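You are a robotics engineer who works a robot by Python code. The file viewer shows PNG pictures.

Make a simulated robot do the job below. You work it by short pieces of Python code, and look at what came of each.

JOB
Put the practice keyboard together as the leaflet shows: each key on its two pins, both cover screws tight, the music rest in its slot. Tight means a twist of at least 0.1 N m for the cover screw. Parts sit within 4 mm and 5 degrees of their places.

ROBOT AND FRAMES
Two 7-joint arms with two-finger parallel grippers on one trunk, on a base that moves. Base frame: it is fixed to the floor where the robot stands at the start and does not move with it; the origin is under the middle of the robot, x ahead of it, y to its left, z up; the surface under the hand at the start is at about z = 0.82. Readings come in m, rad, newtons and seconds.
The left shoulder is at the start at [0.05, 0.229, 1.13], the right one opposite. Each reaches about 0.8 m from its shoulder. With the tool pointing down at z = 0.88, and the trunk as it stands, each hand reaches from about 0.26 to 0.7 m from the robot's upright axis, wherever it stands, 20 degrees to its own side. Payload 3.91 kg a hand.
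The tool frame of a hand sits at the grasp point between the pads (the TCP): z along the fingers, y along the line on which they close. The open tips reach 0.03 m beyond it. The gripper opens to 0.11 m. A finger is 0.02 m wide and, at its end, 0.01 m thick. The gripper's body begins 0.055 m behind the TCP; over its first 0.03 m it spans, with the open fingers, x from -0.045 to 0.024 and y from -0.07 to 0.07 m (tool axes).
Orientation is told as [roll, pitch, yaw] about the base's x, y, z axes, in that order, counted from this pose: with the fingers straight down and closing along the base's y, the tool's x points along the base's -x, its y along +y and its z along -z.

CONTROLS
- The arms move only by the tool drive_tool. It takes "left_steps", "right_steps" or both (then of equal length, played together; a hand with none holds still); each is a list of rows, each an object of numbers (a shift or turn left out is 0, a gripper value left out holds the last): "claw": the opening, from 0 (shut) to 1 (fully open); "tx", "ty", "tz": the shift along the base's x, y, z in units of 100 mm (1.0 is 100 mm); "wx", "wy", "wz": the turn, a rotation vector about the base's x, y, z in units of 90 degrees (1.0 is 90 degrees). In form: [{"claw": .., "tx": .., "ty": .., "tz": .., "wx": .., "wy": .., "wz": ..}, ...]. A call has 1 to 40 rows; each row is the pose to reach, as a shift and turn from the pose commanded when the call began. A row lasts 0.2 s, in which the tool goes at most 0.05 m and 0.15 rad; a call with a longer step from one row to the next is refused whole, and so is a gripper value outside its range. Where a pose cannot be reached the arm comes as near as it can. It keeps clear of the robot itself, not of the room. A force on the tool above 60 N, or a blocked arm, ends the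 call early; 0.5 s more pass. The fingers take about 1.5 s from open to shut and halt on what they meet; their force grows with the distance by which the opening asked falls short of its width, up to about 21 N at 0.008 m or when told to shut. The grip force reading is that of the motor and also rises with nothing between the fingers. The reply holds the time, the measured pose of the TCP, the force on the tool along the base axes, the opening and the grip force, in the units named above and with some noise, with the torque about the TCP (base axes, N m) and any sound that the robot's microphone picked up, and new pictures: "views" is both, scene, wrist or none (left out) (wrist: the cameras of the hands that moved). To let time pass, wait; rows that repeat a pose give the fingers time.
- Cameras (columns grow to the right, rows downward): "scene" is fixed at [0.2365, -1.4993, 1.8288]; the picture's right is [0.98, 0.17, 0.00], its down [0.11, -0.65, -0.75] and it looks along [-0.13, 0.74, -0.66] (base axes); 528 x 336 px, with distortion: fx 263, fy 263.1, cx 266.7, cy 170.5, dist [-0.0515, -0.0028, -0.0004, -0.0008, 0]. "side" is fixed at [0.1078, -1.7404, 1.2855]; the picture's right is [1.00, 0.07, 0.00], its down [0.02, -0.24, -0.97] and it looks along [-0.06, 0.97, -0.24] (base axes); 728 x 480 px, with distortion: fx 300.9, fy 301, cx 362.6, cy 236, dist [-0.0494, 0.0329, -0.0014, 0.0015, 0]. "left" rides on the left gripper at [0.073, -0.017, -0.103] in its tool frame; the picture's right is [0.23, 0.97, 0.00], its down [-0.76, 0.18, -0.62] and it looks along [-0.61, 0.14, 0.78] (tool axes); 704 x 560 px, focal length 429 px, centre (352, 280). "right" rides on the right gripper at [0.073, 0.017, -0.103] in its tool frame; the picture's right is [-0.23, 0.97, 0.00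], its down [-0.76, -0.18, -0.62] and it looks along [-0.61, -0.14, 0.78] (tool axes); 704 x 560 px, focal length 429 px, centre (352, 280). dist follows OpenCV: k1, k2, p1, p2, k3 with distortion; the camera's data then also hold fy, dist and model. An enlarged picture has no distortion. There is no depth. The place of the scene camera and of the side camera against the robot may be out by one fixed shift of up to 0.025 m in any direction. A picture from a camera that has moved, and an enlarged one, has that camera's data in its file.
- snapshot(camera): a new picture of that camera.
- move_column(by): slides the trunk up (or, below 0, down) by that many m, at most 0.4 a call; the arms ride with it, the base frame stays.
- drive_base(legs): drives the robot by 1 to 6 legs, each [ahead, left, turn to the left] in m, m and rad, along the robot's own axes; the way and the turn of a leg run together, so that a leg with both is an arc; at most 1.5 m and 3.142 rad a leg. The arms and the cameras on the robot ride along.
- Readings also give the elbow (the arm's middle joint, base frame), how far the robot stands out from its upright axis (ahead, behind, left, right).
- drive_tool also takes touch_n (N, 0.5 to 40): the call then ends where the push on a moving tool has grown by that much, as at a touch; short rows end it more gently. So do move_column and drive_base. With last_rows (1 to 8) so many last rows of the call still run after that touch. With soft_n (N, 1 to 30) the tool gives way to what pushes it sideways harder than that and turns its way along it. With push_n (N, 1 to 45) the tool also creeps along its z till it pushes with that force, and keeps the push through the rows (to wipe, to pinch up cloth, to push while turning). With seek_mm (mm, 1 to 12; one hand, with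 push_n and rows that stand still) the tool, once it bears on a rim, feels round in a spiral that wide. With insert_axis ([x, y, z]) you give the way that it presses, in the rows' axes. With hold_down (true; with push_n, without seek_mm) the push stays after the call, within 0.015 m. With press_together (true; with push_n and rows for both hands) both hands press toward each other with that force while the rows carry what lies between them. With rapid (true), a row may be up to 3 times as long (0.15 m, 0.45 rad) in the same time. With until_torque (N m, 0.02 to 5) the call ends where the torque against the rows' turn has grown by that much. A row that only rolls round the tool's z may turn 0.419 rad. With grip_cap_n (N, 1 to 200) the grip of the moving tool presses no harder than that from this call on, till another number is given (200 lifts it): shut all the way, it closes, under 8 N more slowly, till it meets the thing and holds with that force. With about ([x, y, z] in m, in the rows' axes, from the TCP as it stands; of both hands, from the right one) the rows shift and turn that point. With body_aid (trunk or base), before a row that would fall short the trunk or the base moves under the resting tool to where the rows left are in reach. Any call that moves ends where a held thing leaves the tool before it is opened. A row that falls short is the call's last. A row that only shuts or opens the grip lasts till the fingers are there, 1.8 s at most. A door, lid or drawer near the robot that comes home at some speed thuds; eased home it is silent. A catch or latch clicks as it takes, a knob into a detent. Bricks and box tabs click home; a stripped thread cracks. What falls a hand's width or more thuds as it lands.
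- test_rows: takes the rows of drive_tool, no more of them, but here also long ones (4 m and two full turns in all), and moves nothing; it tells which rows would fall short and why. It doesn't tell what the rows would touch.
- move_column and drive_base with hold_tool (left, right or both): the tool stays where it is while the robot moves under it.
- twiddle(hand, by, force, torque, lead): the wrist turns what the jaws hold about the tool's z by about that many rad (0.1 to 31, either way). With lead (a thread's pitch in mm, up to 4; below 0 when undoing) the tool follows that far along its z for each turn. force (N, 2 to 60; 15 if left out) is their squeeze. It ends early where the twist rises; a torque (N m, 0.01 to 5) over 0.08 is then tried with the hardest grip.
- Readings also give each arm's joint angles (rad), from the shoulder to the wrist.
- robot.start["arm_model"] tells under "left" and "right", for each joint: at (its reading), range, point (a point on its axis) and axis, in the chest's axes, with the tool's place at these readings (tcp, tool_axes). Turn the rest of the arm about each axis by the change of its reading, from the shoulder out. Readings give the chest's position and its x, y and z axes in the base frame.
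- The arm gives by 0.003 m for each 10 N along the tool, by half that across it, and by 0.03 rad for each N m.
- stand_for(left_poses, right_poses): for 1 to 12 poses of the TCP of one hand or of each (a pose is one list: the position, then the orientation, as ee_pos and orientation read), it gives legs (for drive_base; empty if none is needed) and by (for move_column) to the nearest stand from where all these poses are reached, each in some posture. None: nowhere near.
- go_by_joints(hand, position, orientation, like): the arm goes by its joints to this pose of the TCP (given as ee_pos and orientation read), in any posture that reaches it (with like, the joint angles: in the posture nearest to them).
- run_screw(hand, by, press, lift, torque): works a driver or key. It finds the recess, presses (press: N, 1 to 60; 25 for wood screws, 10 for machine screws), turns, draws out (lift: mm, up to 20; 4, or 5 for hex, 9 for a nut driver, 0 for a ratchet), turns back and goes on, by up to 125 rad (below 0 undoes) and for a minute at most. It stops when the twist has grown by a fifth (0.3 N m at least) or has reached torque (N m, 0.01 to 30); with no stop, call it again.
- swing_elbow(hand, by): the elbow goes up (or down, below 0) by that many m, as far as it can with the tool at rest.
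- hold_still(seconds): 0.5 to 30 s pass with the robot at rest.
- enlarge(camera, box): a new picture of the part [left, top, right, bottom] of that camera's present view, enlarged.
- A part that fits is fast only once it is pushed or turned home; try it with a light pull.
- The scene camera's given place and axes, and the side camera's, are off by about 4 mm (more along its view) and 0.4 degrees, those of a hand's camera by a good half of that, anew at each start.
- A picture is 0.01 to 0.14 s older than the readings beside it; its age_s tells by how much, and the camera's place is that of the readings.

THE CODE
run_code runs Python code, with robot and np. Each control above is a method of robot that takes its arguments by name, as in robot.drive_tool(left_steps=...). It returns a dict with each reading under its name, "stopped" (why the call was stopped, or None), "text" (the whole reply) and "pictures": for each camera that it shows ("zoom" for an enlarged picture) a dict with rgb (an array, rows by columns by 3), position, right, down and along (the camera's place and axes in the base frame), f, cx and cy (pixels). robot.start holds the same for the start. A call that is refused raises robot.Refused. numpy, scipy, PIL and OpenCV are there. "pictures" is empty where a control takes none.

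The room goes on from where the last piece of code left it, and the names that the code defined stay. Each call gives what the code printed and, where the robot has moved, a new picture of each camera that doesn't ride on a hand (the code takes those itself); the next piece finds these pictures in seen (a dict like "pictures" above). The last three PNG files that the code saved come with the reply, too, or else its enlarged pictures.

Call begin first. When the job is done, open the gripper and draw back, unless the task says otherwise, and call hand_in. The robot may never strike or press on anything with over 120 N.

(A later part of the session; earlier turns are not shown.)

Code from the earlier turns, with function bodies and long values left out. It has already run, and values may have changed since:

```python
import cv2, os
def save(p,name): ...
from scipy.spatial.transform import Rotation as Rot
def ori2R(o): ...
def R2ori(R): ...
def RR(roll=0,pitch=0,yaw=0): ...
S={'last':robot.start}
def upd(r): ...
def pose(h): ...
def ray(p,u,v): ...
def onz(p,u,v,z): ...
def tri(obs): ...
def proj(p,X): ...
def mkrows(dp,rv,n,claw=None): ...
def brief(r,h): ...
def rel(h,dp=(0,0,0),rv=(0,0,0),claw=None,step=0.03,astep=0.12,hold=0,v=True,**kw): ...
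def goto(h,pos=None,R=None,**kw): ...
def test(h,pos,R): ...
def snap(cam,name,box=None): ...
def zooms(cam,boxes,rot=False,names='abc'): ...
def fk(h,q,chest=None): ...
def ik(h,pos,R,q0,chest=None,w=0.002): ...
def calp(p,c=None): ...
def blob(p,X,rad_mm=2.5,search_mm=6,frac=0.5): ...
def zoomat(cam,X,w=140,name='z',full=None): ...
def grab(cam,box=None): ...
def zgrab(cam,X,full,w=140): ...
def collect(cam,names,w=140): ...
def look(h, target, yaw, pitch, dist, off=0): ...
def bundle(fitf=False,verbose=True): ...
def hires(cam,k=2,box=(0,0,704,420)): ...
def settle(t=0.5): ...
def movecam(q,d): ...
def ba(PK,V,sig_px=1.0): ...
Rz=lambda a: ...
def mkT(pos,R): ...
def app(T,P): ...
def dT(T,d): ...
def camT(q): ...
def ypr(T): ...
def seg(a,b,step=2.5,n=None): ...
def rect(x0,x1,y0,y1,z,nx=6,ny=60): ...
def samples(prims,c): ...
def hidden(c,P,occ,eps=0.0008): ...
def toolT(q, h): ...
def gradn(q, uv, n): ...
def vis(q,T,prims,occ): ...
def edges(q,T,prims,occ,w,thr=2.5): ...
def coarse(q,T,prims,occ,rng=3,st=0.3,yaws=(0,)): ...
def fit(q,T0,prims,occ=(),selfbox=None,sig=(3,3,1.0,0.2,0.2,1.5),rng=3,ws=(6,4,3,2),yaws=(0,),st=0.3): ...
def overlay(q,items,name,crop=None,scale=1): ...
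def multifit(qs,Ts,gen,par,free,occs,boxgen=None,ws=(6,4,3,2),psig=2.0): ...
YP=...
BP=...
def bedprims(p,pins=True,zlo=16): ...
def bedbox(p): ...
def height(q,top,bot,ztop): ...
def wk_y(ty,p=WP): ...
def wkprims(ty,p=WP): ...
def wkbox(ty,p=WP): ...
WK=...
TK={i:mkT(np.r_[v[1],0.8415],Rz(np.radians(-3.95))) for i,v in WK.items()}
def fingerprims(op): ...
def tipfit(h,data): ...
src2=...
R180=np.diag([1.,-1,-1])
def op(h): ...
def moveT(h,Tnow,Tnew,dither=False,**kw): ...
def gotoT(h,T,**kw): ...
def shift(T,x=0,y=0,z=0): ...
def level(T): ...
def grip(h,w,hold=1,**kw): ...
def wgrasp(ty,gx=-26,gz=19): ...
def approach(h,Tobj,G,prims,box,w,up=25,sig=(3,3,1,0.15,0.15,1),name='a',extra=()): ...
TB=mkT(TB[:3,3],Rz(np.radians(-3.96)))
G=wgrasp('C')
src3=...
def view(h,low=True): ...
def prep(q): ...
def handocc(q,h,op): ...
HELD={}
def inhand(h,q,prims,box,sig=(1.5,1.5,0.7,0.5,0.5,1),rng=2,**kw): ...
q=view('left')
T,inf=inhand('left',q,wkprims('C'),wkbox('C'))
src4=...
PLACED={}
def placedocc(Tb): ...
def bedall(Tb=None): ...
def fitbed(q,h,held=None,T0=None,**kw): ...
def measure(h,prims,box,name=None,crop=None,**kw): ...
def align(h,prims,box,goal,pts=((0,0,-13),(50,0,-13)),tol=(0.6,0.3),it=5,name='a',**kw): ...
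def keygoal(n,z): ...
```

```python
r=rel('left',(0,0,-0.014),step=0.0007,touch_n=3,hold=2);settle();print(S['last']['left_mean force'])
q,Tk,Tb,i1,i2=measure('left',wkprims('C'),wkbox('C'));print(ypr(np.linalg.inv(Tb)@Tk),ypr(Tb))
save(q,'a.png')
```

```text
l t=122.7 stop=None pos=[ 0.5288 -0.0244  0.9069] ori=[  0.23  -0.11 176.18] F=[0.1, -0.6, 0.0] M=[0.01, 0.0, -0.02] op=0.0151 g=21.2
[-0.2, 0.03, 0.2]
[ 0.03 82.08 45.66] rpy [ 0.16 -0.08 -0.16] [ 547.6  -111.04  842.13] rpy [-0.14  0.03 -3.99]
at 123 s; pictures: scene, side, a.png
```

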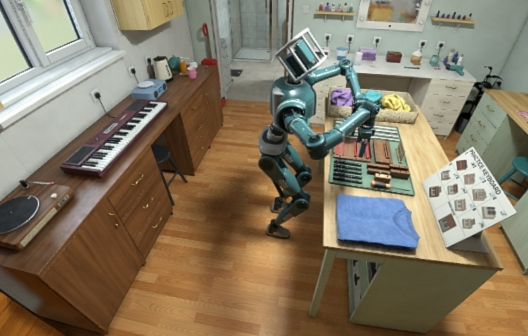

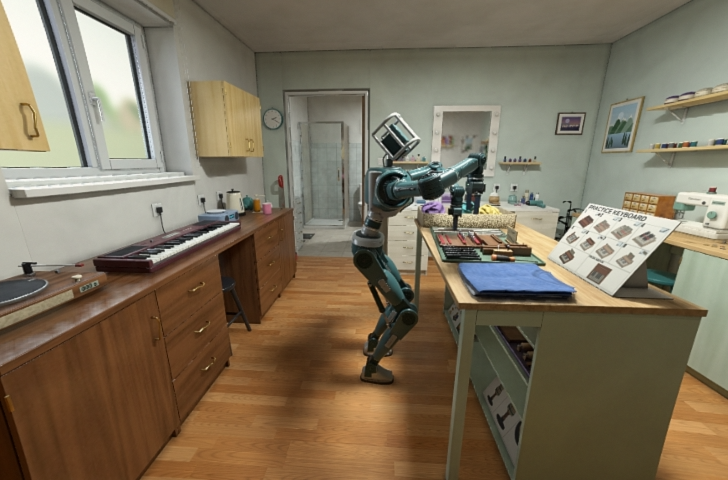

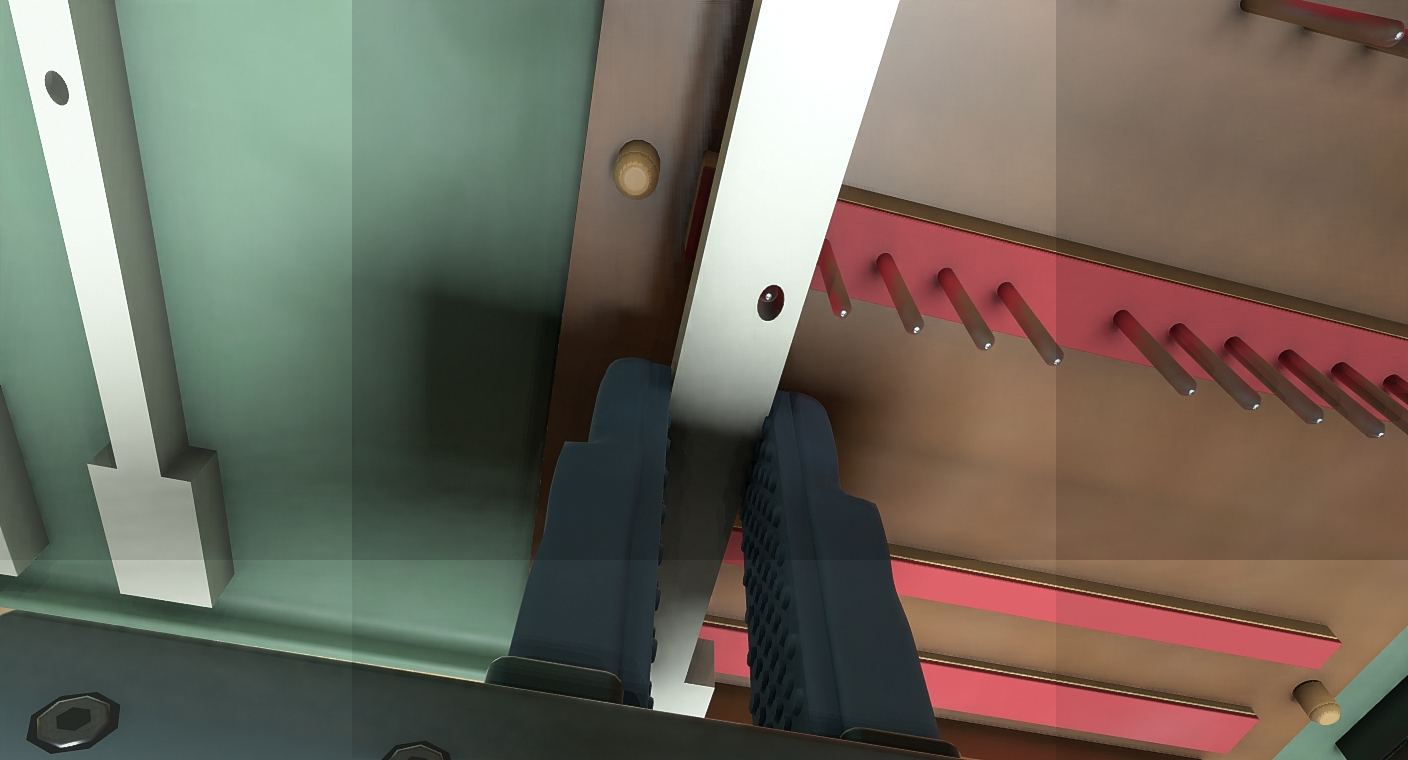

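```python
r=rel('left',(0,0,-0.0187),step=0.0012,touch_n=3,hold=2);settle();print(S['last']['left_mean force'])
grip('left',0.022,hold=2)
rel('left',(0,0,0.05),step=0.012,hold=2);settle()
PLACED['C']=dict(T=keygoal('C',26),box=wkbox('C'),prims=wkprims('C'))
def checkplaced(h,name='a',only=None):
    q=view(h);Tb,inf,oc=fitbed(q,h);print('bed',ypr(Tb),inf['n'],inf['of']);items=[]
    for n,v in PLACED.items():
        if only and n not in only: continue
        oc=handocc(q,h,op(h))+placedocc(Tb)
        T,i=fit(q,Tb@v['T'],v['prims'],oc,None,sig=(1.5,1,1,1,1,1),rng=1.5);print(n,ypr(np.linalg.inv(Tb@v['T'])@T),i['n'],i['of'])
        items.append((T,v['prims'],oc,(255,0,0)))
    overlay(q,items,name);return q,Tb
checkplaced('left');
```

```text
l t=127.0 stop=None pos=[ 0.5286 -0.0258  0.889 ] ori=[  0.23  -0.11 176.18] F=[-0.3, -0.2, -0.2] M=[-0.01, -0.01, 0.02] op=0.0151 g=21.2
[-0.02, -0.03, 0.06]
l t=128.5 stop=None pos=[ 0.5286 -0.0259  0.889 ] ori=[  0.23  -0.11 176.13] F=[0.1, -0.4, -0.5] M=[0.03, 0.01, 0.0] op=0.022 g=0.0
l t=130.1 stop=None pos=[ 0.5281 -0.0255  0.9382] ori=[  0.23  -0.11 176.13] F=[0.3, 0.9, -0.5] M=[-0.04, 0.03, 0.0] op=0.022 g=0.1
bed [ 547.59 -111.41  842.99] rpy [-0.16  0.07 -4.09] 446 507
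C [-0.09 -0.15  0.62] rpy [-0.12  0.17 -0.2 ] 148 154
at 131 s; pictures: scene, side, a.png
```

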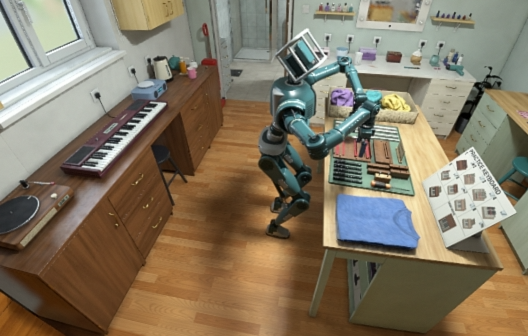

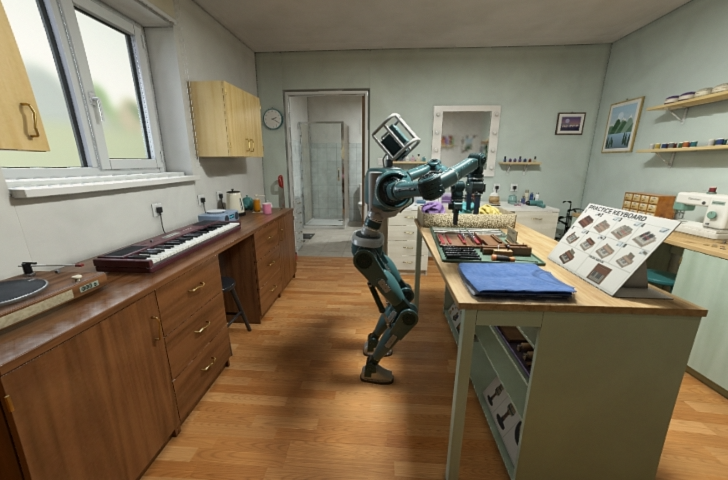

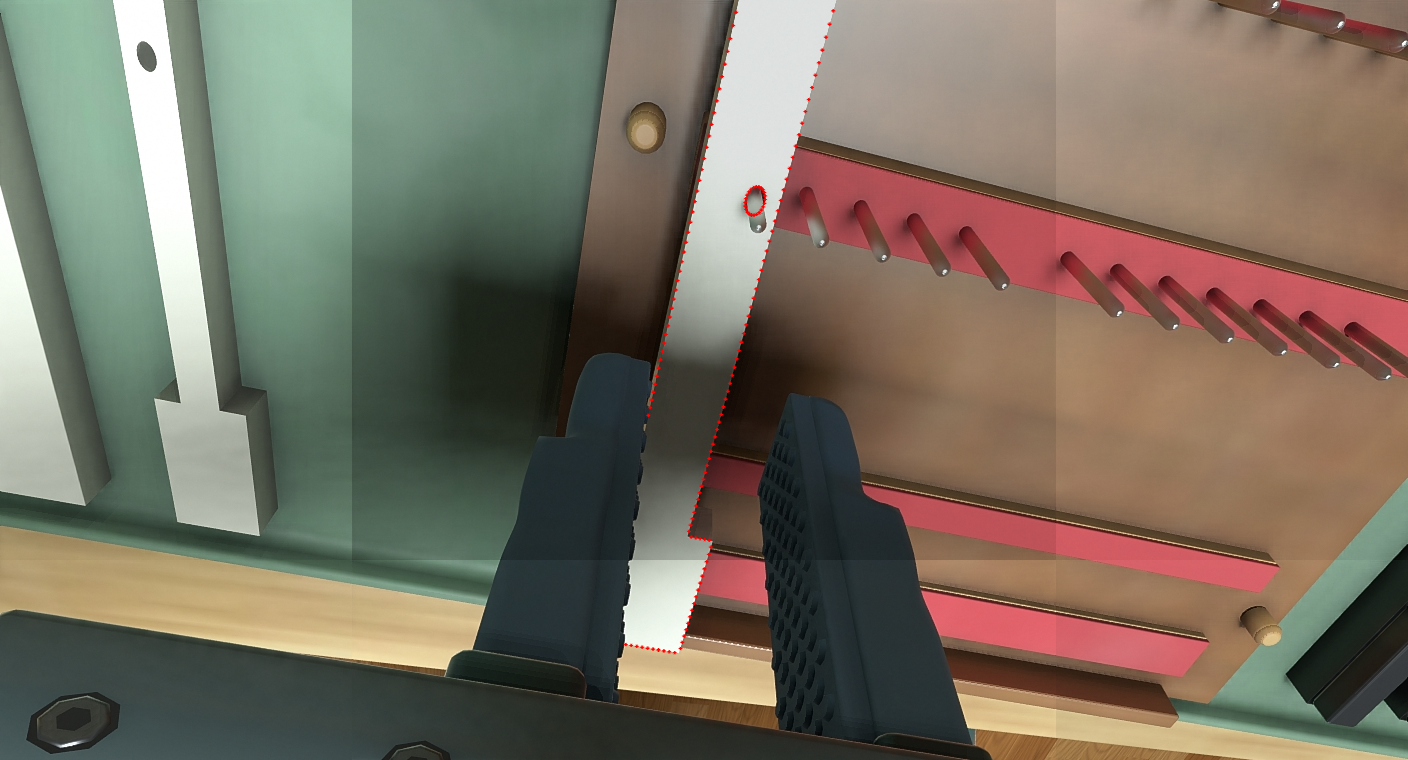

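```python
src5=r'''
def pickkey(h,Tobj,G,prims,box,wid,ztravel=0.945):
    p,R=pose(h)
    if p[2]<ztravel-0.012: goto(h,[p[0],p[1],ztravel],v=False)
    Tg=Tobj@G
    goto(h,[Tg[0,3],Tg[1,3],ztravel],Tg[:3,:3],claw=(wid+0.014)/0.11,v=False)
    q,T=approach(h,Tobj,G,prims,box,wid+0.014,name='_p')
    A=np.linalg.inv(T)@toolT(q,h);d=(A[:3,3]-G[:3,3])*1000
    assert abs(d[0])<2 and abs(d[1])<1.5 and abs(d[2])<1.6,d
    HELD[h]=np.linalg.inv(toolT(q,h))@T
    r=grip(h,0,hold=2);assert abs(r[h+'_opening']-wid)<0.003,r[h+'_opening']
    rel(h,(0,0,0.018),step=0.006,v=False);goto(h,[pose(h)[0][0],pose(h)[0][1],ztravel],hold=2,v=False);settle()
    q=view(h);T,inf=inhand(h,q,prims,box);HELD[h]=np.linalg.inv(toolT(q,h))@T
    print('held',ypr(np.linalg.inv(HELD[h])@mkT([0,0,0],G[:3,:3].T)),inf['n'],inf['of'],'op',op(h))
    assert inf['n']>0.7*inf['of']
def setkey(h,n,prims,box,wid,zrel,yaw=0,ztravel=0.945,zseat=26,zhov=59.5,pts=((0,0,-13),(50,0,-13)),dw=0.0045):
    goal=lambda z:mkT(np.array([0,YP[n],z])/1000,np.eye(3))@mkT([0.025,0,0],Rz(np.radians(yaw)))@mkT([-0.025,0,0],np.eye(3))
    Tg=TB@goal(zhov+1)@np.linalg.inv(HELD[h])
    goto(h,[Tg[0,3],Tg[1,3],ztravel],Tg[:3,:3],v=False);gotoT(h,Tg,hold=2,step=0.012,v=False);settle()
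    A,E=align(h,prims,box,goal(zhov),name='a',pts=pts)
    assert np.abs(E[:,1]).max()<0.6 and np.abs(E[:,0]).max()<0.9
    r=rel(h,(0,0,(zhov-14)/1000-A[2,3]),step=0.0007,touch_n=3,hold=2);settle();f=S['last'][h+'_mean force']
    q,Tk,Tb,i1,i2=measure(h,prims,box,'b');A=np.linalg.inv(Tb)@Tk;print('engaged',ypr(np.linalg.inv(goal(0))@A),f)
    assert r['stopped'] is None and abs(A[2,3]*1000-(zhov-14))<1.5 and np.linalg.norm(f)<2.5
    return finishkey(h,n,prims,box,wid,zrel,A,zseat,dw)
def finishkey(h,n,prims,box,wid,zrel,A,zseat=26,dw=0.0045):
    r=rel(h,(0,0,zrel/1000-A[2,3]),step=0.001,touch_n=3,hold=2);settle();f=S['last'][h+'_mean force'];print(f)
    assert r['stopped'] is None and np.linalg.norm(f)<2.5
    grip(h,wid+dw,hold=3,v=False)
    rel(h,(0,0,0.012),step=0.004,v=False);rel(h,(0,0,0.04),step=0.015,hold=2,claw=0.035/0.11,v=False);settle()
    PLACED[n]=dict(T=keygoal(n,zseat),box=box,prims=prims)
    return checkplaced(h,'c')
def white(n,i,zrel,yaw=0):
    ty=WK[i][0];y0,y1=wk_y(ty);wid=(y1-y0)/1000
    pickkey('left',TK[i],wgrasp(ty),wkprims(ty),wkbox(ty),wid)
    return setkey('left',n,wkprims(ty),wkbox(ty),wid,zrel,yaw)
'''
open('lib5.py','w').write(src5);exec(src5)
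white('D',1,27.5);
os.remove('a.png');os.remove('b.png');os.remove('_p.png')
```

```text
l t=133.1 stop=None pos=[0.5295 0.0967 0.8847] ori=[ -0.52   0.29 176.3 ] F=[-0.5, -0.2, -0.3] M=[-0.01, 0.03, 0.01] op=0.0238 g=0.1
obj [555.    98.16 841.47] rpy [-0.   -0.   -4.51] {'n': 1, 'of': 154, 'med': 1.49, 'sd': array([3.  , 1.31, 1.  , 0.15, 0.15, 0.91])}
Traceback (most recent call last):
  File "code34", line 40, in <module>
    white('D',1,27.5);
    ~~~~~^^^^^^^^^^^^
AssertionError
at 134 s; pictures: scene, side, 391_zoom.png, 392_zoom.png, 393_zoom.png
```

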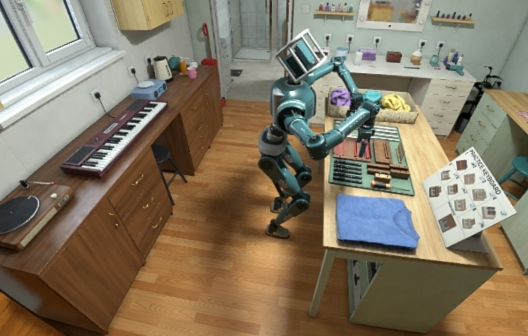

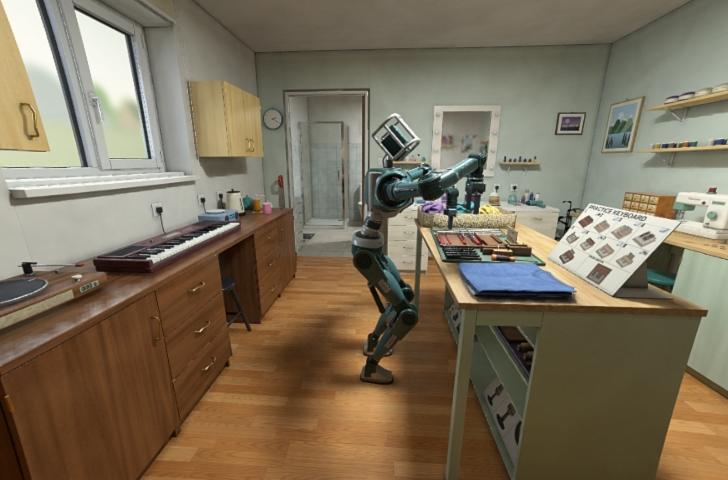

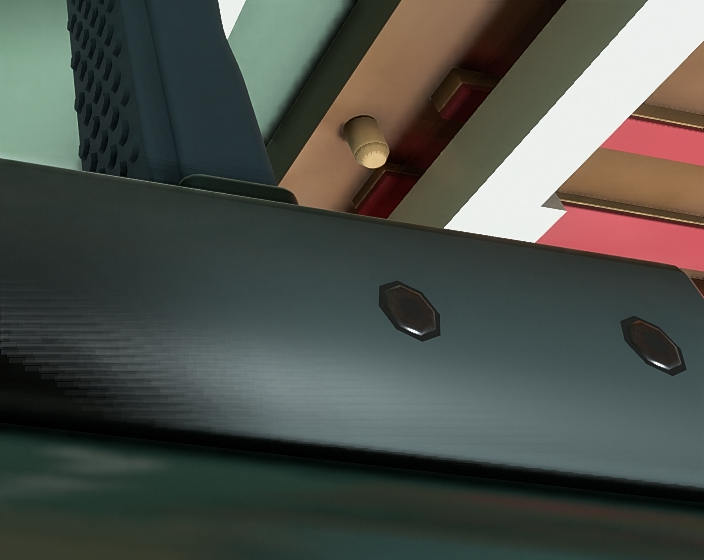

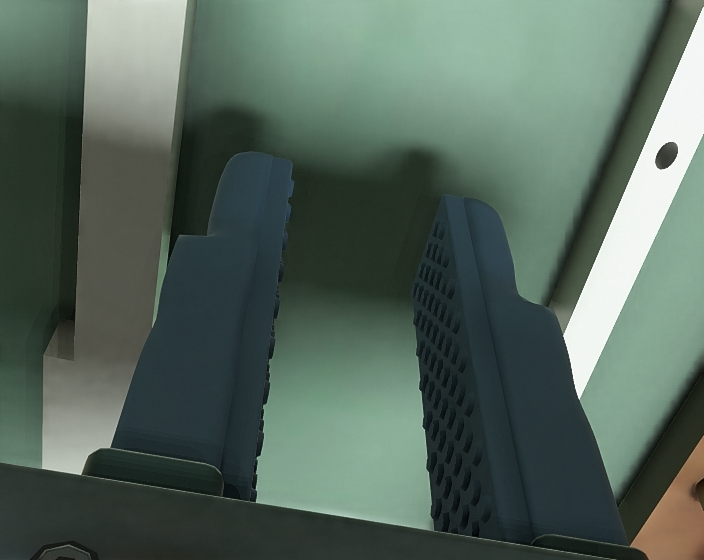

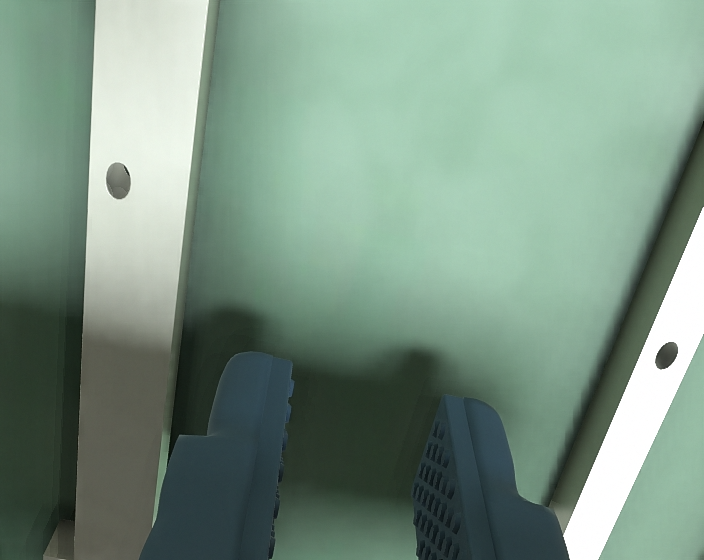

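```python
q=view('left');print(q['position'],pose('left')[0])
print('narrow hole',onz(q,352+667,355,0.8415),'wide hole',onz(q,352+118,181,0.8415))
goto('left',[0.56,0.08,1.0],hold=2);settle()
q=view('left');save(q,'a.png')
print(S['last']['text'])
```

```text
[0.6012 0.1092 0.9868] [0.5295 0.0965 0.8851]
narrow hole [0.5438 0.0434 0.8415] wide hole [0.5582 0.1415 0.8415]
l t=135.3 stop=None pos=[0.5582 0.0787 1.0009] ori=[ -0.4    0.29 176.13] F=[0.9, 0.5, -0.1] M=[0.01, -0.02, 0.0] op=0.0238 g=0.0
time: 135.8
left_ee_pos: [0.5581, 0.0787, 1.0005]
left_orientation: [-0.009, 0.005, 3.074]
left_ft_force: [0.4, 0.2, -0.1]
left_mean force: [-0.15, -0.04, -0.36]
left_moment: [-0.02, 0.0, -0.01]
left_opening: 0.0238
left_grasp_force: 0.1
left_joint angles: [2.08, 0.702, -2.039, 1.826, -1.232, 1.37, 0.932]
left_elbow: [0.3796, 0.3174, 1.2447]
right_ee_pos: [0.4998, -0.4195, 1.0808]
right_orientation: [0.002, 0.001, -0.005]
right_ft_force: [0.6, 0.4, 0.0]
right_mean force: [-0.11, 0.06, -0.08]
right_moment: [-0.03, -0.02, -0.03]
right_opening: 0.1102
right_grasp_force: 0.1
right_joint angles: [1.868, 1.192, -1.461, 1.941, -1.318, 1.885, -2.34]
right_elbow: [0.2881, -0.611, 1.1718]
trunk travel left (down, up): [-0.352, 0.151]
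robot x, y, heading: [0.1086, -0.0969, 0.002]
stands out: [0.549, 0.295, 0.486, 0.574]
chest position: [0.1112, -0.1004, 1.1312]
chest axes: [[1.0, 0.0017, 0.0], [-0.0017, 1.0, 0.0], [0.0, 0.0, 1.0]]
at 136 s; pictures: scene, side, a.png
```

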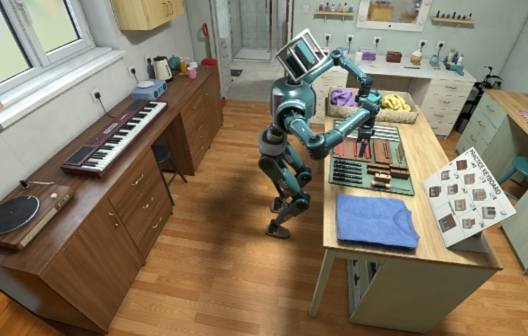

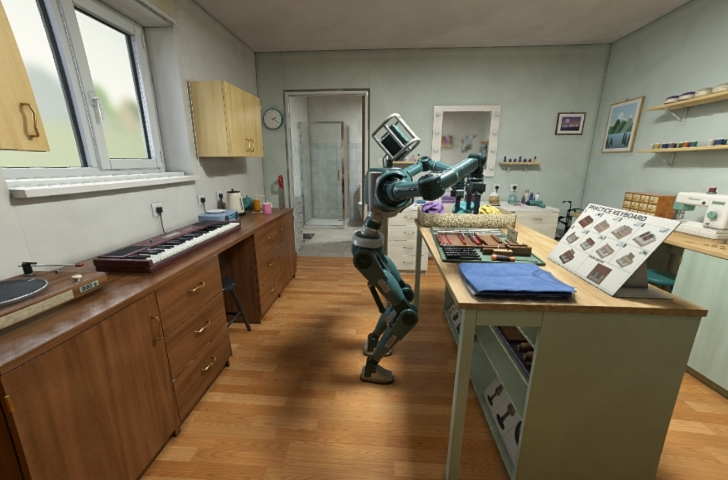

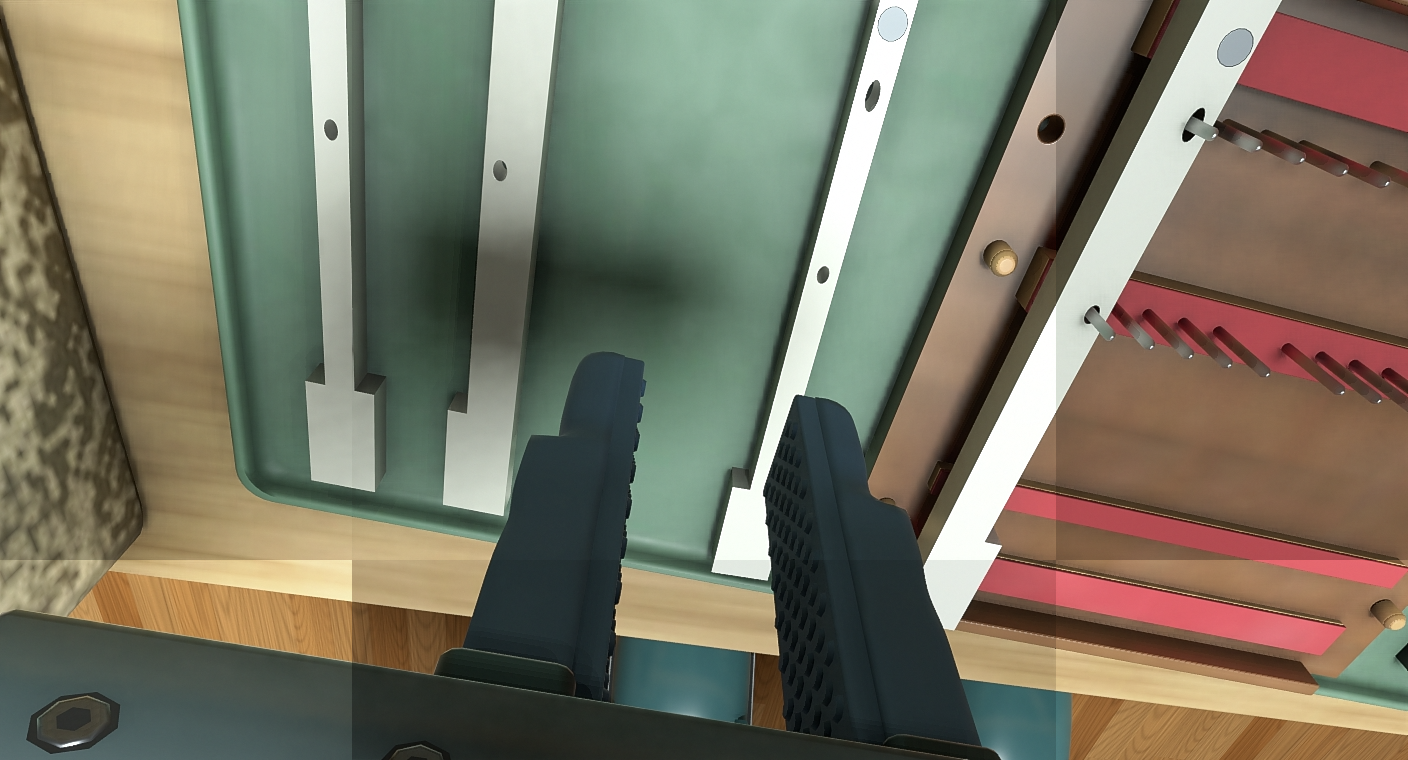

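```python
KNOWN=set(S['last'].keys())|set(robot.start.keys())|{'right_mean force','left_mean force'}
LOG=[]
def upd(r):
    if 'left_ee_pos' in r: S['last']=r
    LOG.append(r.get('text',''))
    for ln in r.get('text','').split('\n'):
        k=ln.split(':')[0]
        if k not in KNOWN and 'joints allow' not in ln: print('   >>',ln)
    return r
def relocate(q,h,hole,slot,ty,z=0.8415):
    a=onz(q,*hole,z);b=onz(q,*slot,z);T0=mkT(a,Rz(np.arctan2(b[1]-a[1],b[0]-a[0])))
    T,inf=fit(q,T0,wkprims(ty),handocc(q,h,op(h)),wkbox(ty),sig=(3,3,0.7,0.15,0.15,2),yaws=(-1,-0.5,0,0.5,1));print(ypr(T),inf);return level(T)
TK[1]=relocate(q,'left',(823,275),(872,95),'D')
Tb,inf,oc=fitbed(q,'left');print(ypr(Tb),inf)
white('D',1,27.5);
for f in('a','b','_p'): os.remove(f+'.png')
```

```text
[544.17  42.54 840.8 ] rpy [-0.01 -0.08 -1.58] {'n': 230, 'of': 231, 'med': 0.16, 'sd': array([0.15, 0.1 , 0.44, 0.15, 0.13, 0.06])}
[ 549.01 -111.79  841.6 ] rpy [-0.13  0.03 -3.94] {'n': 503, 'of': 571, 'med': 0.2, 'sd': array([0.08, 0.16, 0.23, 0.08, 0.08, 0.05])}
l t=137.9 stop=None pos=[0.521  0.044  0.8848] ori=[  0.06  -0.17 178.59] F=[0.1, 0.8, 0.2] M=[0.0, 0.02, 0.02] op=0.0238 g=0.0
obj [544.16  43.31 841.99] rpy [-0.01  0.02 -1.7 ] {'n': 153, 'of': 160, 'med': 0.19, 'sd': array([0.21, 0.07, 0.45, 0.15, 0.14, 0.06])}
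l t=140.0 stop=None pos=[0.5186 0.0409 0.8595] ori=[  0.06  -0.11 178.59] F=[-1.0, -0.4, -0.5] M=[-0.01, 0.01, 0.01] op=0.0238 g=0.2
obj [542.53  43.55 840.95] rpy [-0.   -0.   -1.64] {'n': 128, 'of': 142, 'med': 0.06, 'sd': array([0.25, 0.09, 0.61, 0.15, 0.15, 0.06])}
tool in obj [-25.82  -0.46  17.86] rpy [-0.1   0.02  0.16] want [-26.   0.  19.]
l t=141.7 stop=None pos=[0.5187 0.0411 0.8597] ori=[  0.06  -0.11 178.59] F=[0.4, 0.1, -0.2] M=[0.01, 0.02, -0.03] op=0.0084 g=20.9
held [-25.78   0.14  17.83] rpy [-0.1   0.03  0.24] 90 90 op 0.0084
0 err [[-1.19, 2.01, 0.12], [-1.19, 1.98, 0.24]] rot [ 0.01 -0.14 -0.03] fit 90 90 416 463 sd [0.05 0.05 0.11] bed [ 549.1 -110.7  841. ]
1 err [[0.32, -0.2, 0.49], [0.32, -0.25, 0.63]] rot [-0.01 -0.16 -0.06] fit 90 90 425 480 sd [0.04 0.05 0.1 ] bed [ 548.4 -110.5  841.6]
l t=153.3 stop=None pos=[ 0.5283 -0.0529  0.9068] ori=[  0.11   0.   176.36] F=[0.3, 0.2, -0.3] M=[0.0, 0.0, -0.01] op=0.0084 g=21.4
engaged [-0.25 -0.21 45.52] rpy [ 0.02 -0.16 -0.07] [0.1, -0.41, -0.47]
l t=158.2 stop=None pos=[ 0.5276 -0.0525  0.8894] ori=[  0.11   0.11 176.36] F=[-0.1, 0.5, 0.3] M=[-0.02, 0.04, 0.01] op=0.0084 g=21.0
[0.27, 0.21, 0.31]
bed [ 549.43 -110.94  843.05] rpy [-0.19 -0.01 -3.95] 462 526
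C [-0.05  0.47  0.57] rpy [ 0.1   0.2  -0.84] 105 112
D [-0.48 -0.12  0.91] rpy [-0.18  0.09 -0.1 ] 184 195
at 163 s; pictures: scene, side, c.png
```

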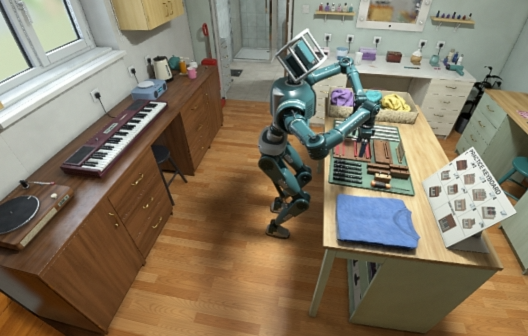

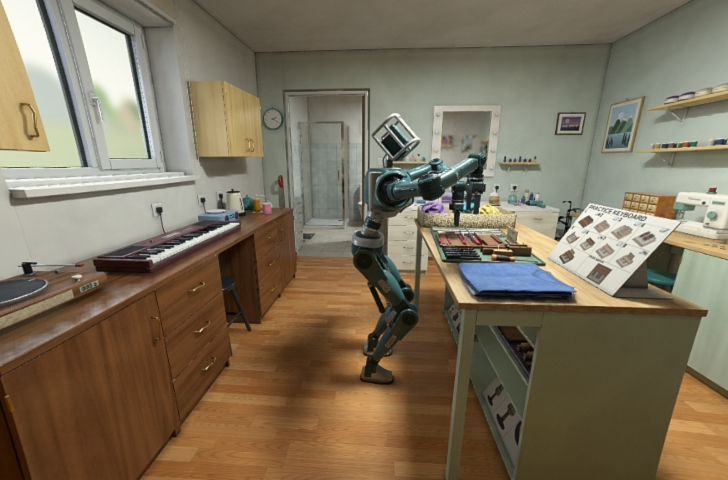

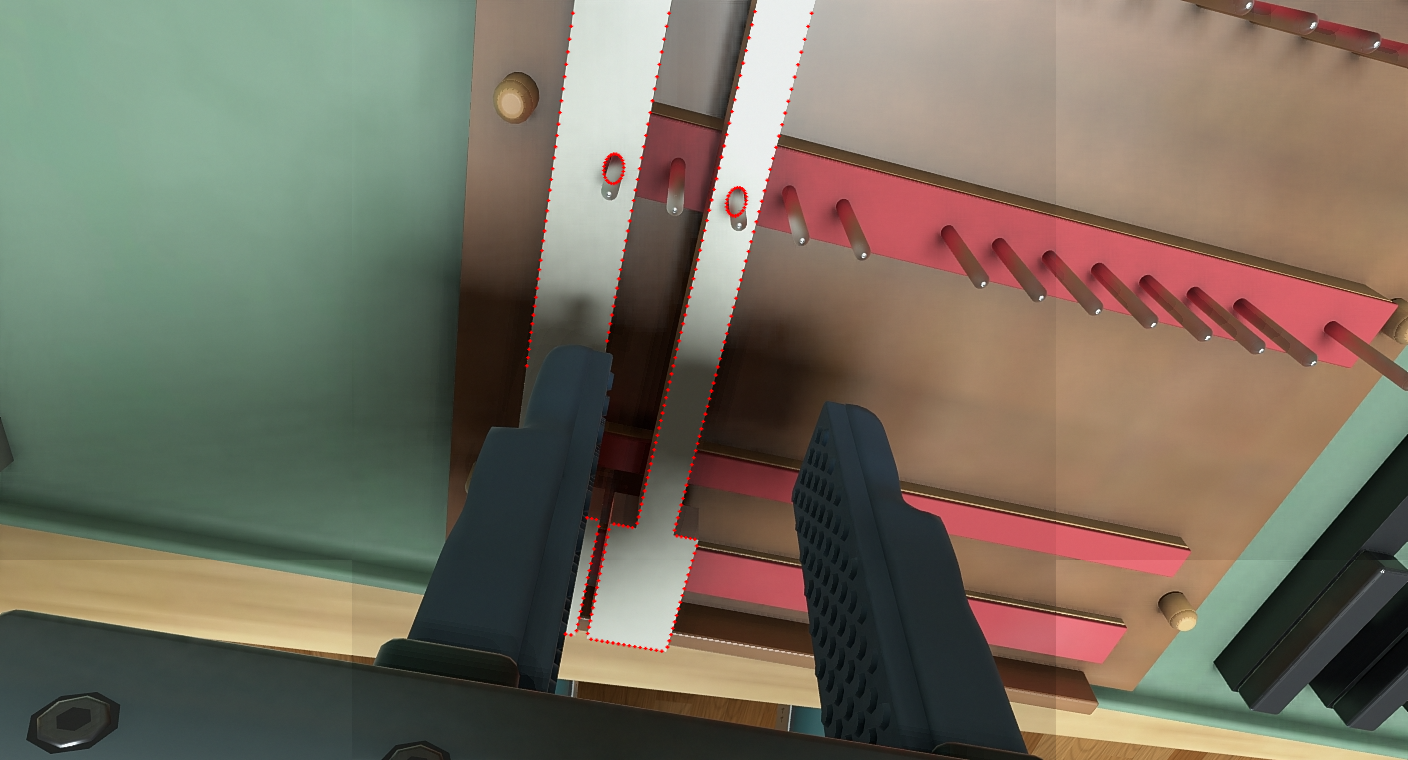

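```python
def white(n,i,zrel=None,yaw=0):
    ty=WK[i][0];y0,y1=wk_y(ty);wid=(y1-y0)/1000
    pickkey('left',TK[i],wgrasp(ty,gz=19.5),wkprims(ty),wkbox(ty),wid)
    gz=np.linalg.inv(HELD['left'])[2,3]*1000
    if zrel is None: zrel=26.7+(28-gz)+0.7
    print('zrel',zrel)
    r=setkey('left',n,wkprims(ty),wkbox(ty),wid,zrel,yaw)
    for f in('a','b','_p'): os.remove(f+'.png')
    return r
white('E',2);
```

```text
l t=165.5 stop=None pos=[0.5333 0.1394 0.8853] ori=[ -0.11   0.   176.07] F=[0.7, -0.6, -0.3] M=[0.0, -0.03, 0.01] op=0.0305 g=0.1
obj [556.79 143.39 840.52] rpy [ 0.01  0.01 -3.96] {'n': 152, 'of': 161, 'med': 0.24, 'sd': array([0.24, 0.06, 0.44, 0.15, 0.14, 0.06])}
l t=167.5 stop=None pos=[0.5314 0.1389 0.861 ] ori=[ -0.23   0.   175.61] F=[0.3, 0.5, 0.6] M=[-0.03, 0.02, 0.0] op=0.0305 g=0.0
obj [556.38 142.21 840.41] rpy [ 0.01 -0.   -3.9 ] {'n': 128, 'of': 144, 'med': 0.18, 'sd': array([0.21, 0.07, 0.44, 0.15, 0.15, 0.06])}
tool in obj [-25.86  -3.12  19.77] rpy [ 0.27  0.   -0.41] want [-26.    -3.25  19.5 ]
l t=169.2 stop=None pos=[0.5314 0.1389 0.8613] ori=[ -0.23   0.   175.73] F=[0.5, 0.7, 0.5] M=[0.03, 0.06, 0.0] op=0.0149 g=21.2
held [-25.85  -2.99  19.97] rpy [ 0.22 -0.02  0.46] 92 100 op 0.0149
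zrel 35.42892924849061
0 err [[-0.91, 1.75, -0.04], [-0.91, 1.89, -0.06]] rot [0.01 0.01 0.16] fit 93 100 397 453 sd [0.04 0.04 0.09] bed [ 548.9 -111.2  843.2]
1 err [[0.37, 0.42, -0.5], [0.37, 0.12, -0.52]] rot [ 0.02  0.02 -0.35] fit 93 100 392 459 sd [0.04 0.04 0.09] bed [ 548.6 -110.8  843.5]
2 err [[0.14, -0.53, 0.78], [0.14, -0.39, 0.72]] rot [0.02 0.06 0.16] fit 93 100 389 458 sd [0.04 0.04 0.1 ] bed [ 547.4 -110.1  841.7]
3 err [[-0.04, 0.55, -0.47], [-0.04, 0.69, -0.52]] rot [0.03 0.06 0.16] fit 93 100 395 457 sd [0.04 0.04 0.09] bed [ 549.4 -111.   842.4]
4 err [[-0.01, 0.13, -0.13], [-0.01, 0.27, -0.18]] rot [0.02 0.06 0.17] fit 93 100 396 457 sd [0.04 0.04 0.09] bed [ 549.4 -111.   842.4]
l t=185.7 stop=None pos=[ 0.5251 -0.0786  0.9082] ori=[ -0.17   0.   176.59] F=[0.1, 0.7, -0.5] M=[0.0, 0.02, -0.02] op=0.0149 g=21.2
engaged [-0.13 -0.04 45.36] rpy [0.03 0.06 0.18] [-0.09, 0.15, -0.47]
l t=188.8 stop=None pos=[ 0.5259 -0.0793  0.8974] ori=[ -0.11  -0.11 176.18] F=[-0.3, 0.2, -0.1] M=[-0.02, 0.04, 0.04] op=0.0149 g=21.1
[0.07, -0.11, -0.27]
bed [ 548.7  -110.93  841.65] rpy [-0.17  0.05 -3.96] 449 488
C [-0.09  0.51  0.49] rpy [ 0.24  0.25 -0.83] 109 114
D [-0.54 -0.1   0.59] rpy [ 0.05  0.18 -0.04] 105 111
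E [-0.27 -0.29  0.14] rpy [ 0.14  0.36 -0.16] 163 189
at 194 s; pictures: scene, side, c.png
```

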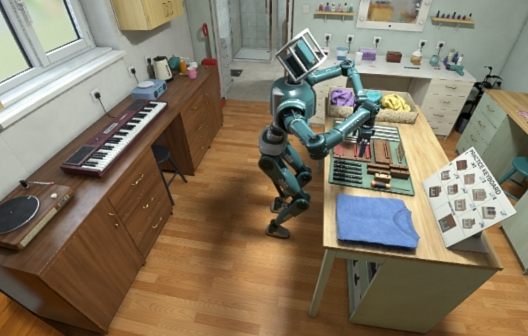

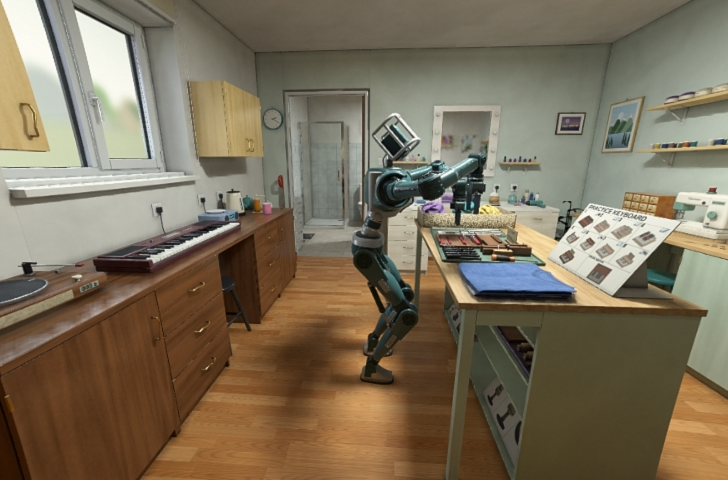

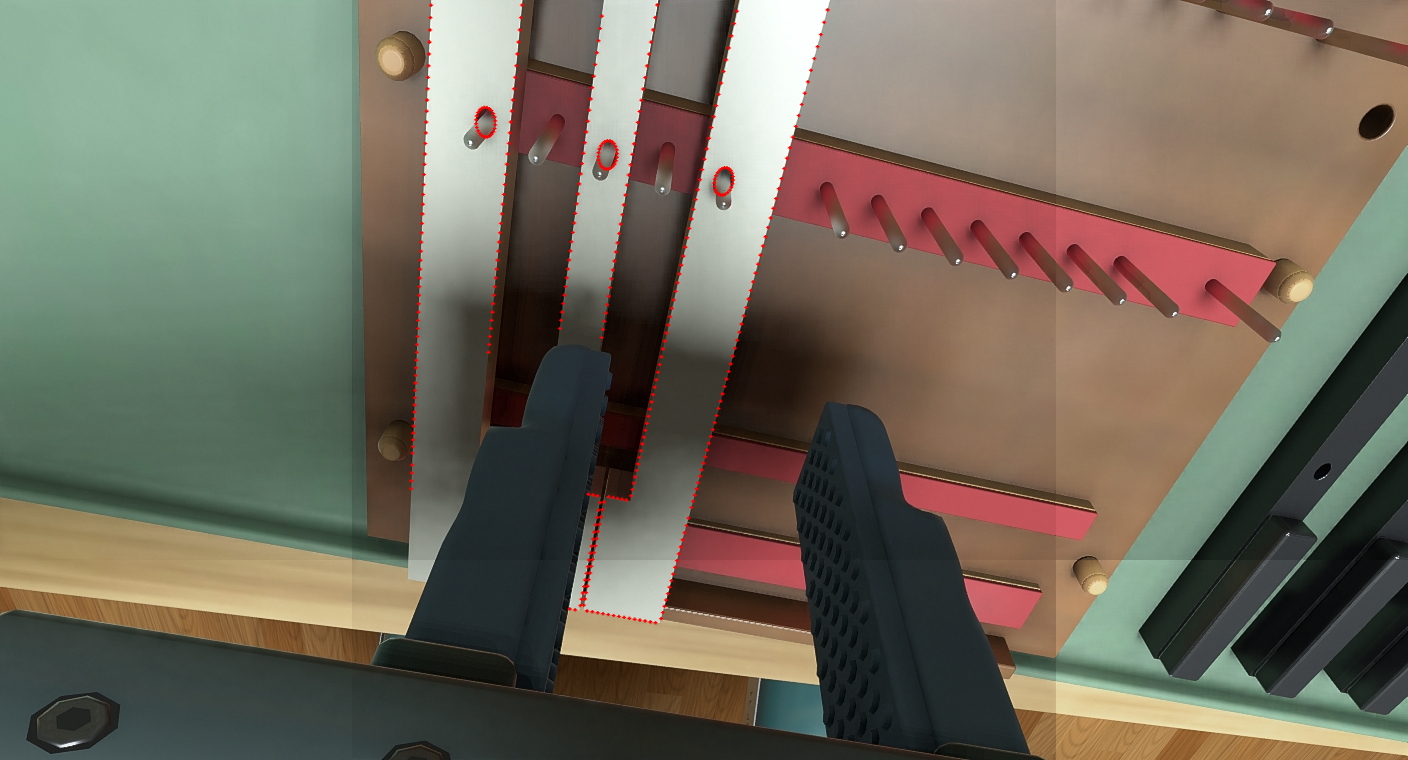

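```python
for i in (6,7):
    Tg=TK[i]@wgrasp(WK[i][0]);print(test('left',Tg[:3,3],Tg[:3,:3]));print(test('left',Tg[:3,3]+[0,0,0.085],Tg[:3,:3]))
    print(ik('left',Tg[:3,3]+[0,0,0.085],Tg[:3,:3],np.array(S['last']['left_joint angles'])))
Tg=TK[6]@wgrasp('C')
assert test('left',Tg[:3,3],Tg[:3,:3]).startswith('every')
white('F',6);
```

```text
every row is in reach
every row is in reach
(array([ 1.6878,  0.3266, -1.9138,  0.6903, -1.2637,  1.4654,  0.2578]), np.float64(0.00011167602641992963), np.float64(0.5417047536637496))
every row is in reach
every row is in reach
(array([ 1.6788,  0.372 , -1.9146,  0.6295, -1.2647,  1.476 ,  0.1551]), np.float64(0.0001312609494093641), np.float64(0.5311686155738327))
l t=197.3 stop=None pos=[0.7496 0.1342 0.8863] ori=[ -0.11   0.23 176.24] F=[-0.3, -1.2, -0.8] M=[0.03, -0.02, -0.02] op=0.0299 g=0.1
obj [772.72 129.24 841.09] rpy [ 0.   -0.02 -3.99] {'n': 163, 'of': 166, 'med': 0.07, 'sd': array([0.21, 0.06, 0.41, 0.15, 0.14, 0.05])}
l t=199.5 stop=None pos=[0.7474 0.132  0.8607] ori=[  0.    -0.29 176.13] F=[-0.1, -0.7, 0.6] M=[0.01, -0.01, 0.01] op=0.0299 g=0.1
obj [772.66 128.66 840.53] rpy [ 0.01  0.   -3.98] {'n': 134, 'of': 144, 'med': 0.16, 'sd': array([0.22, 0.07, 0.43, 0.15, 0.15, 0.06])}
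tool in obj [-26.1    3.09  19.13] rpy [0.02 0.32 0.11] want [-26.     3.25  19.5 ]
l t=201.2 stop=None pos=[0.7473 0.1323 0.8607] ori=[  0.    -0.23 176.18] F=[0.0, -0.9, -0.3] M=[-0.02, 0.02, -0.02] op=0.0151 g=20.8
held [-25.98   3.52  19.41] rpy [-0.03  0.27  0.2 ] 97 100 op 0.0151
zrel 35.99142786094332
0 err [[-0.48, -0.96, -1.59], [-0.48, -1.09, -1.6]] rot [ 0.22  0.01 -0.15] fit 99 100 356 403 sd [0.04 0.04 0.09] bed [ 548.4 -110.4  840.8]
1 err [[-0.31, 0.07, 0.18], [-0.31, -0.07, 0.16]] rot [ 0.22  0.02 -0.15] fit 99 100 365 414 sd [0.04 0.04 0.09] bed [ 549.  -111.9  840.5]
l t=214.2 stop=None pos=[ 0.5252 -0.0955  0.907 ] ori=[  0.    -0.29 176.18] F=[-0.1, 0.1, 0.8] M=[0.0, -0.03, 0.03] op=0.0151 g=20.8
engaged [-0.07  0.31 46.06] rpy [ 0.23  0.01 -0.17] [0.05, -0.03, -0.16]
l t=217.5 stop=None pos=[ 0.5252 -0.095   0.897 ] ori=[  0.    -0.29 176.18] F=[0.3, 0.1, -1.0] M=[0.01, 0.0, -0.03] op=0.0151 g=21.7
[0.03, 0.22, -0.29]
bed [ 547.94 -111.72  843.25] rpy [-0.09 -0.01 -4.01] 415 448
C [-0.09  0.56  0.58] rpy [ 0.27  0.16 -0.81] 140 145
D [-0.58 -0.02  0.53] rpy [ 0.2   0.1  -0.06] 91 95
E [-0.31 -0.2  -0.12] rpy [-0.01  0.42 -0.17] 127 135
F [-0.04  0.01  0.4 ] rpy [-0.04  0.2  -0.18] 184 189
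at 222 s; pictures: scene, side, c.png
```

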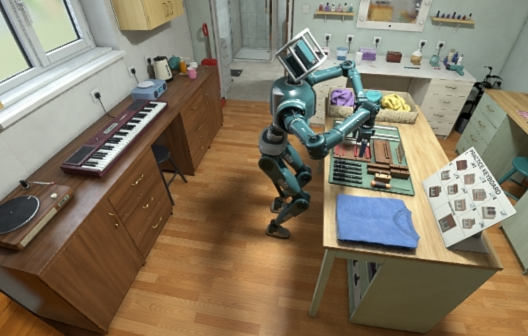

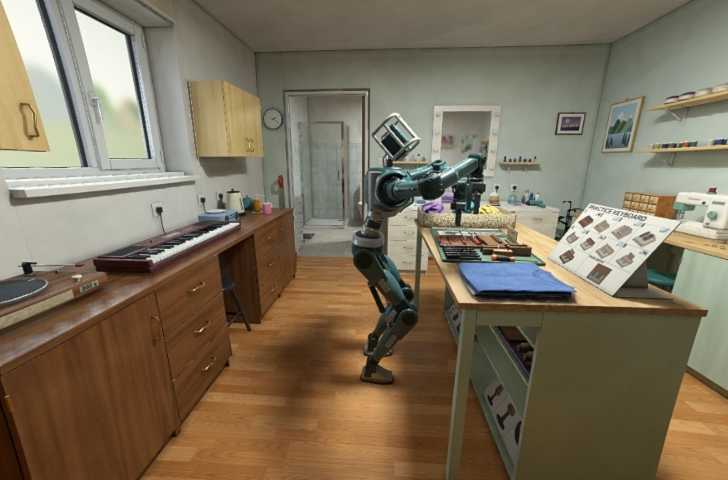

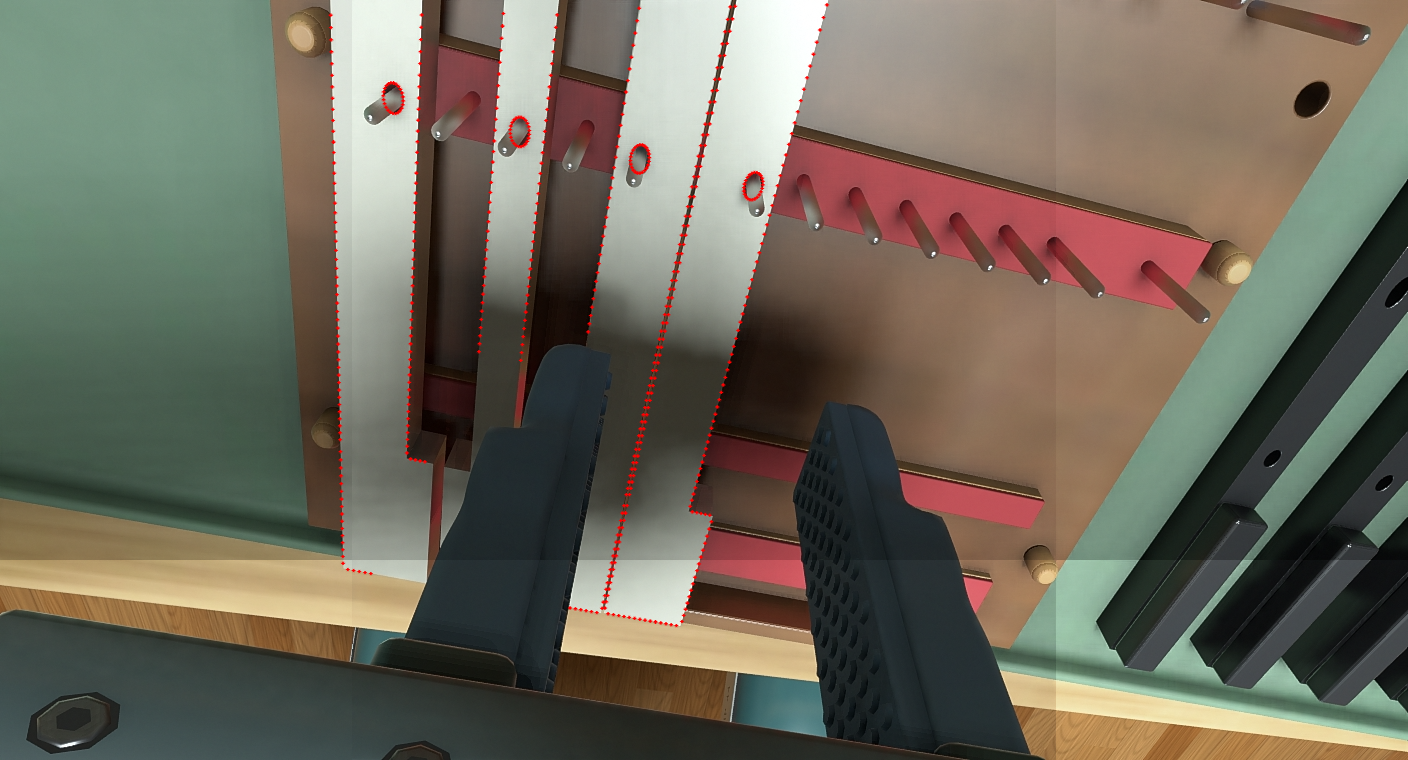

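```python
goto('left',[0.55,0.12,1.05],RR(0,0,140),hold=1);snap('left','a')
goto('left',[0.55,0.21,1.05],RR(0,0,140),hold=1);snap('left','b');
```

```text
l t=224.4 stop=None pos=[0.5506 0.1211 1.0504] ori=[  0.29   0.   139.97] F=[0.2, 0.4, 0.2] M=[-0.01, 0.0, -0.02] op=0.0349 g=0.0
l t=225.5 stop=None pos=[0.5503 0.2098 1.0495] ori=[  0.29   0.   140.09] F=[-0.9, 0.1, 0.1] M=[0.01, -0.02, 0.04] op=0.0349 g=0.1
at 225 s; pictures: scene, side, a.png, b.png
```

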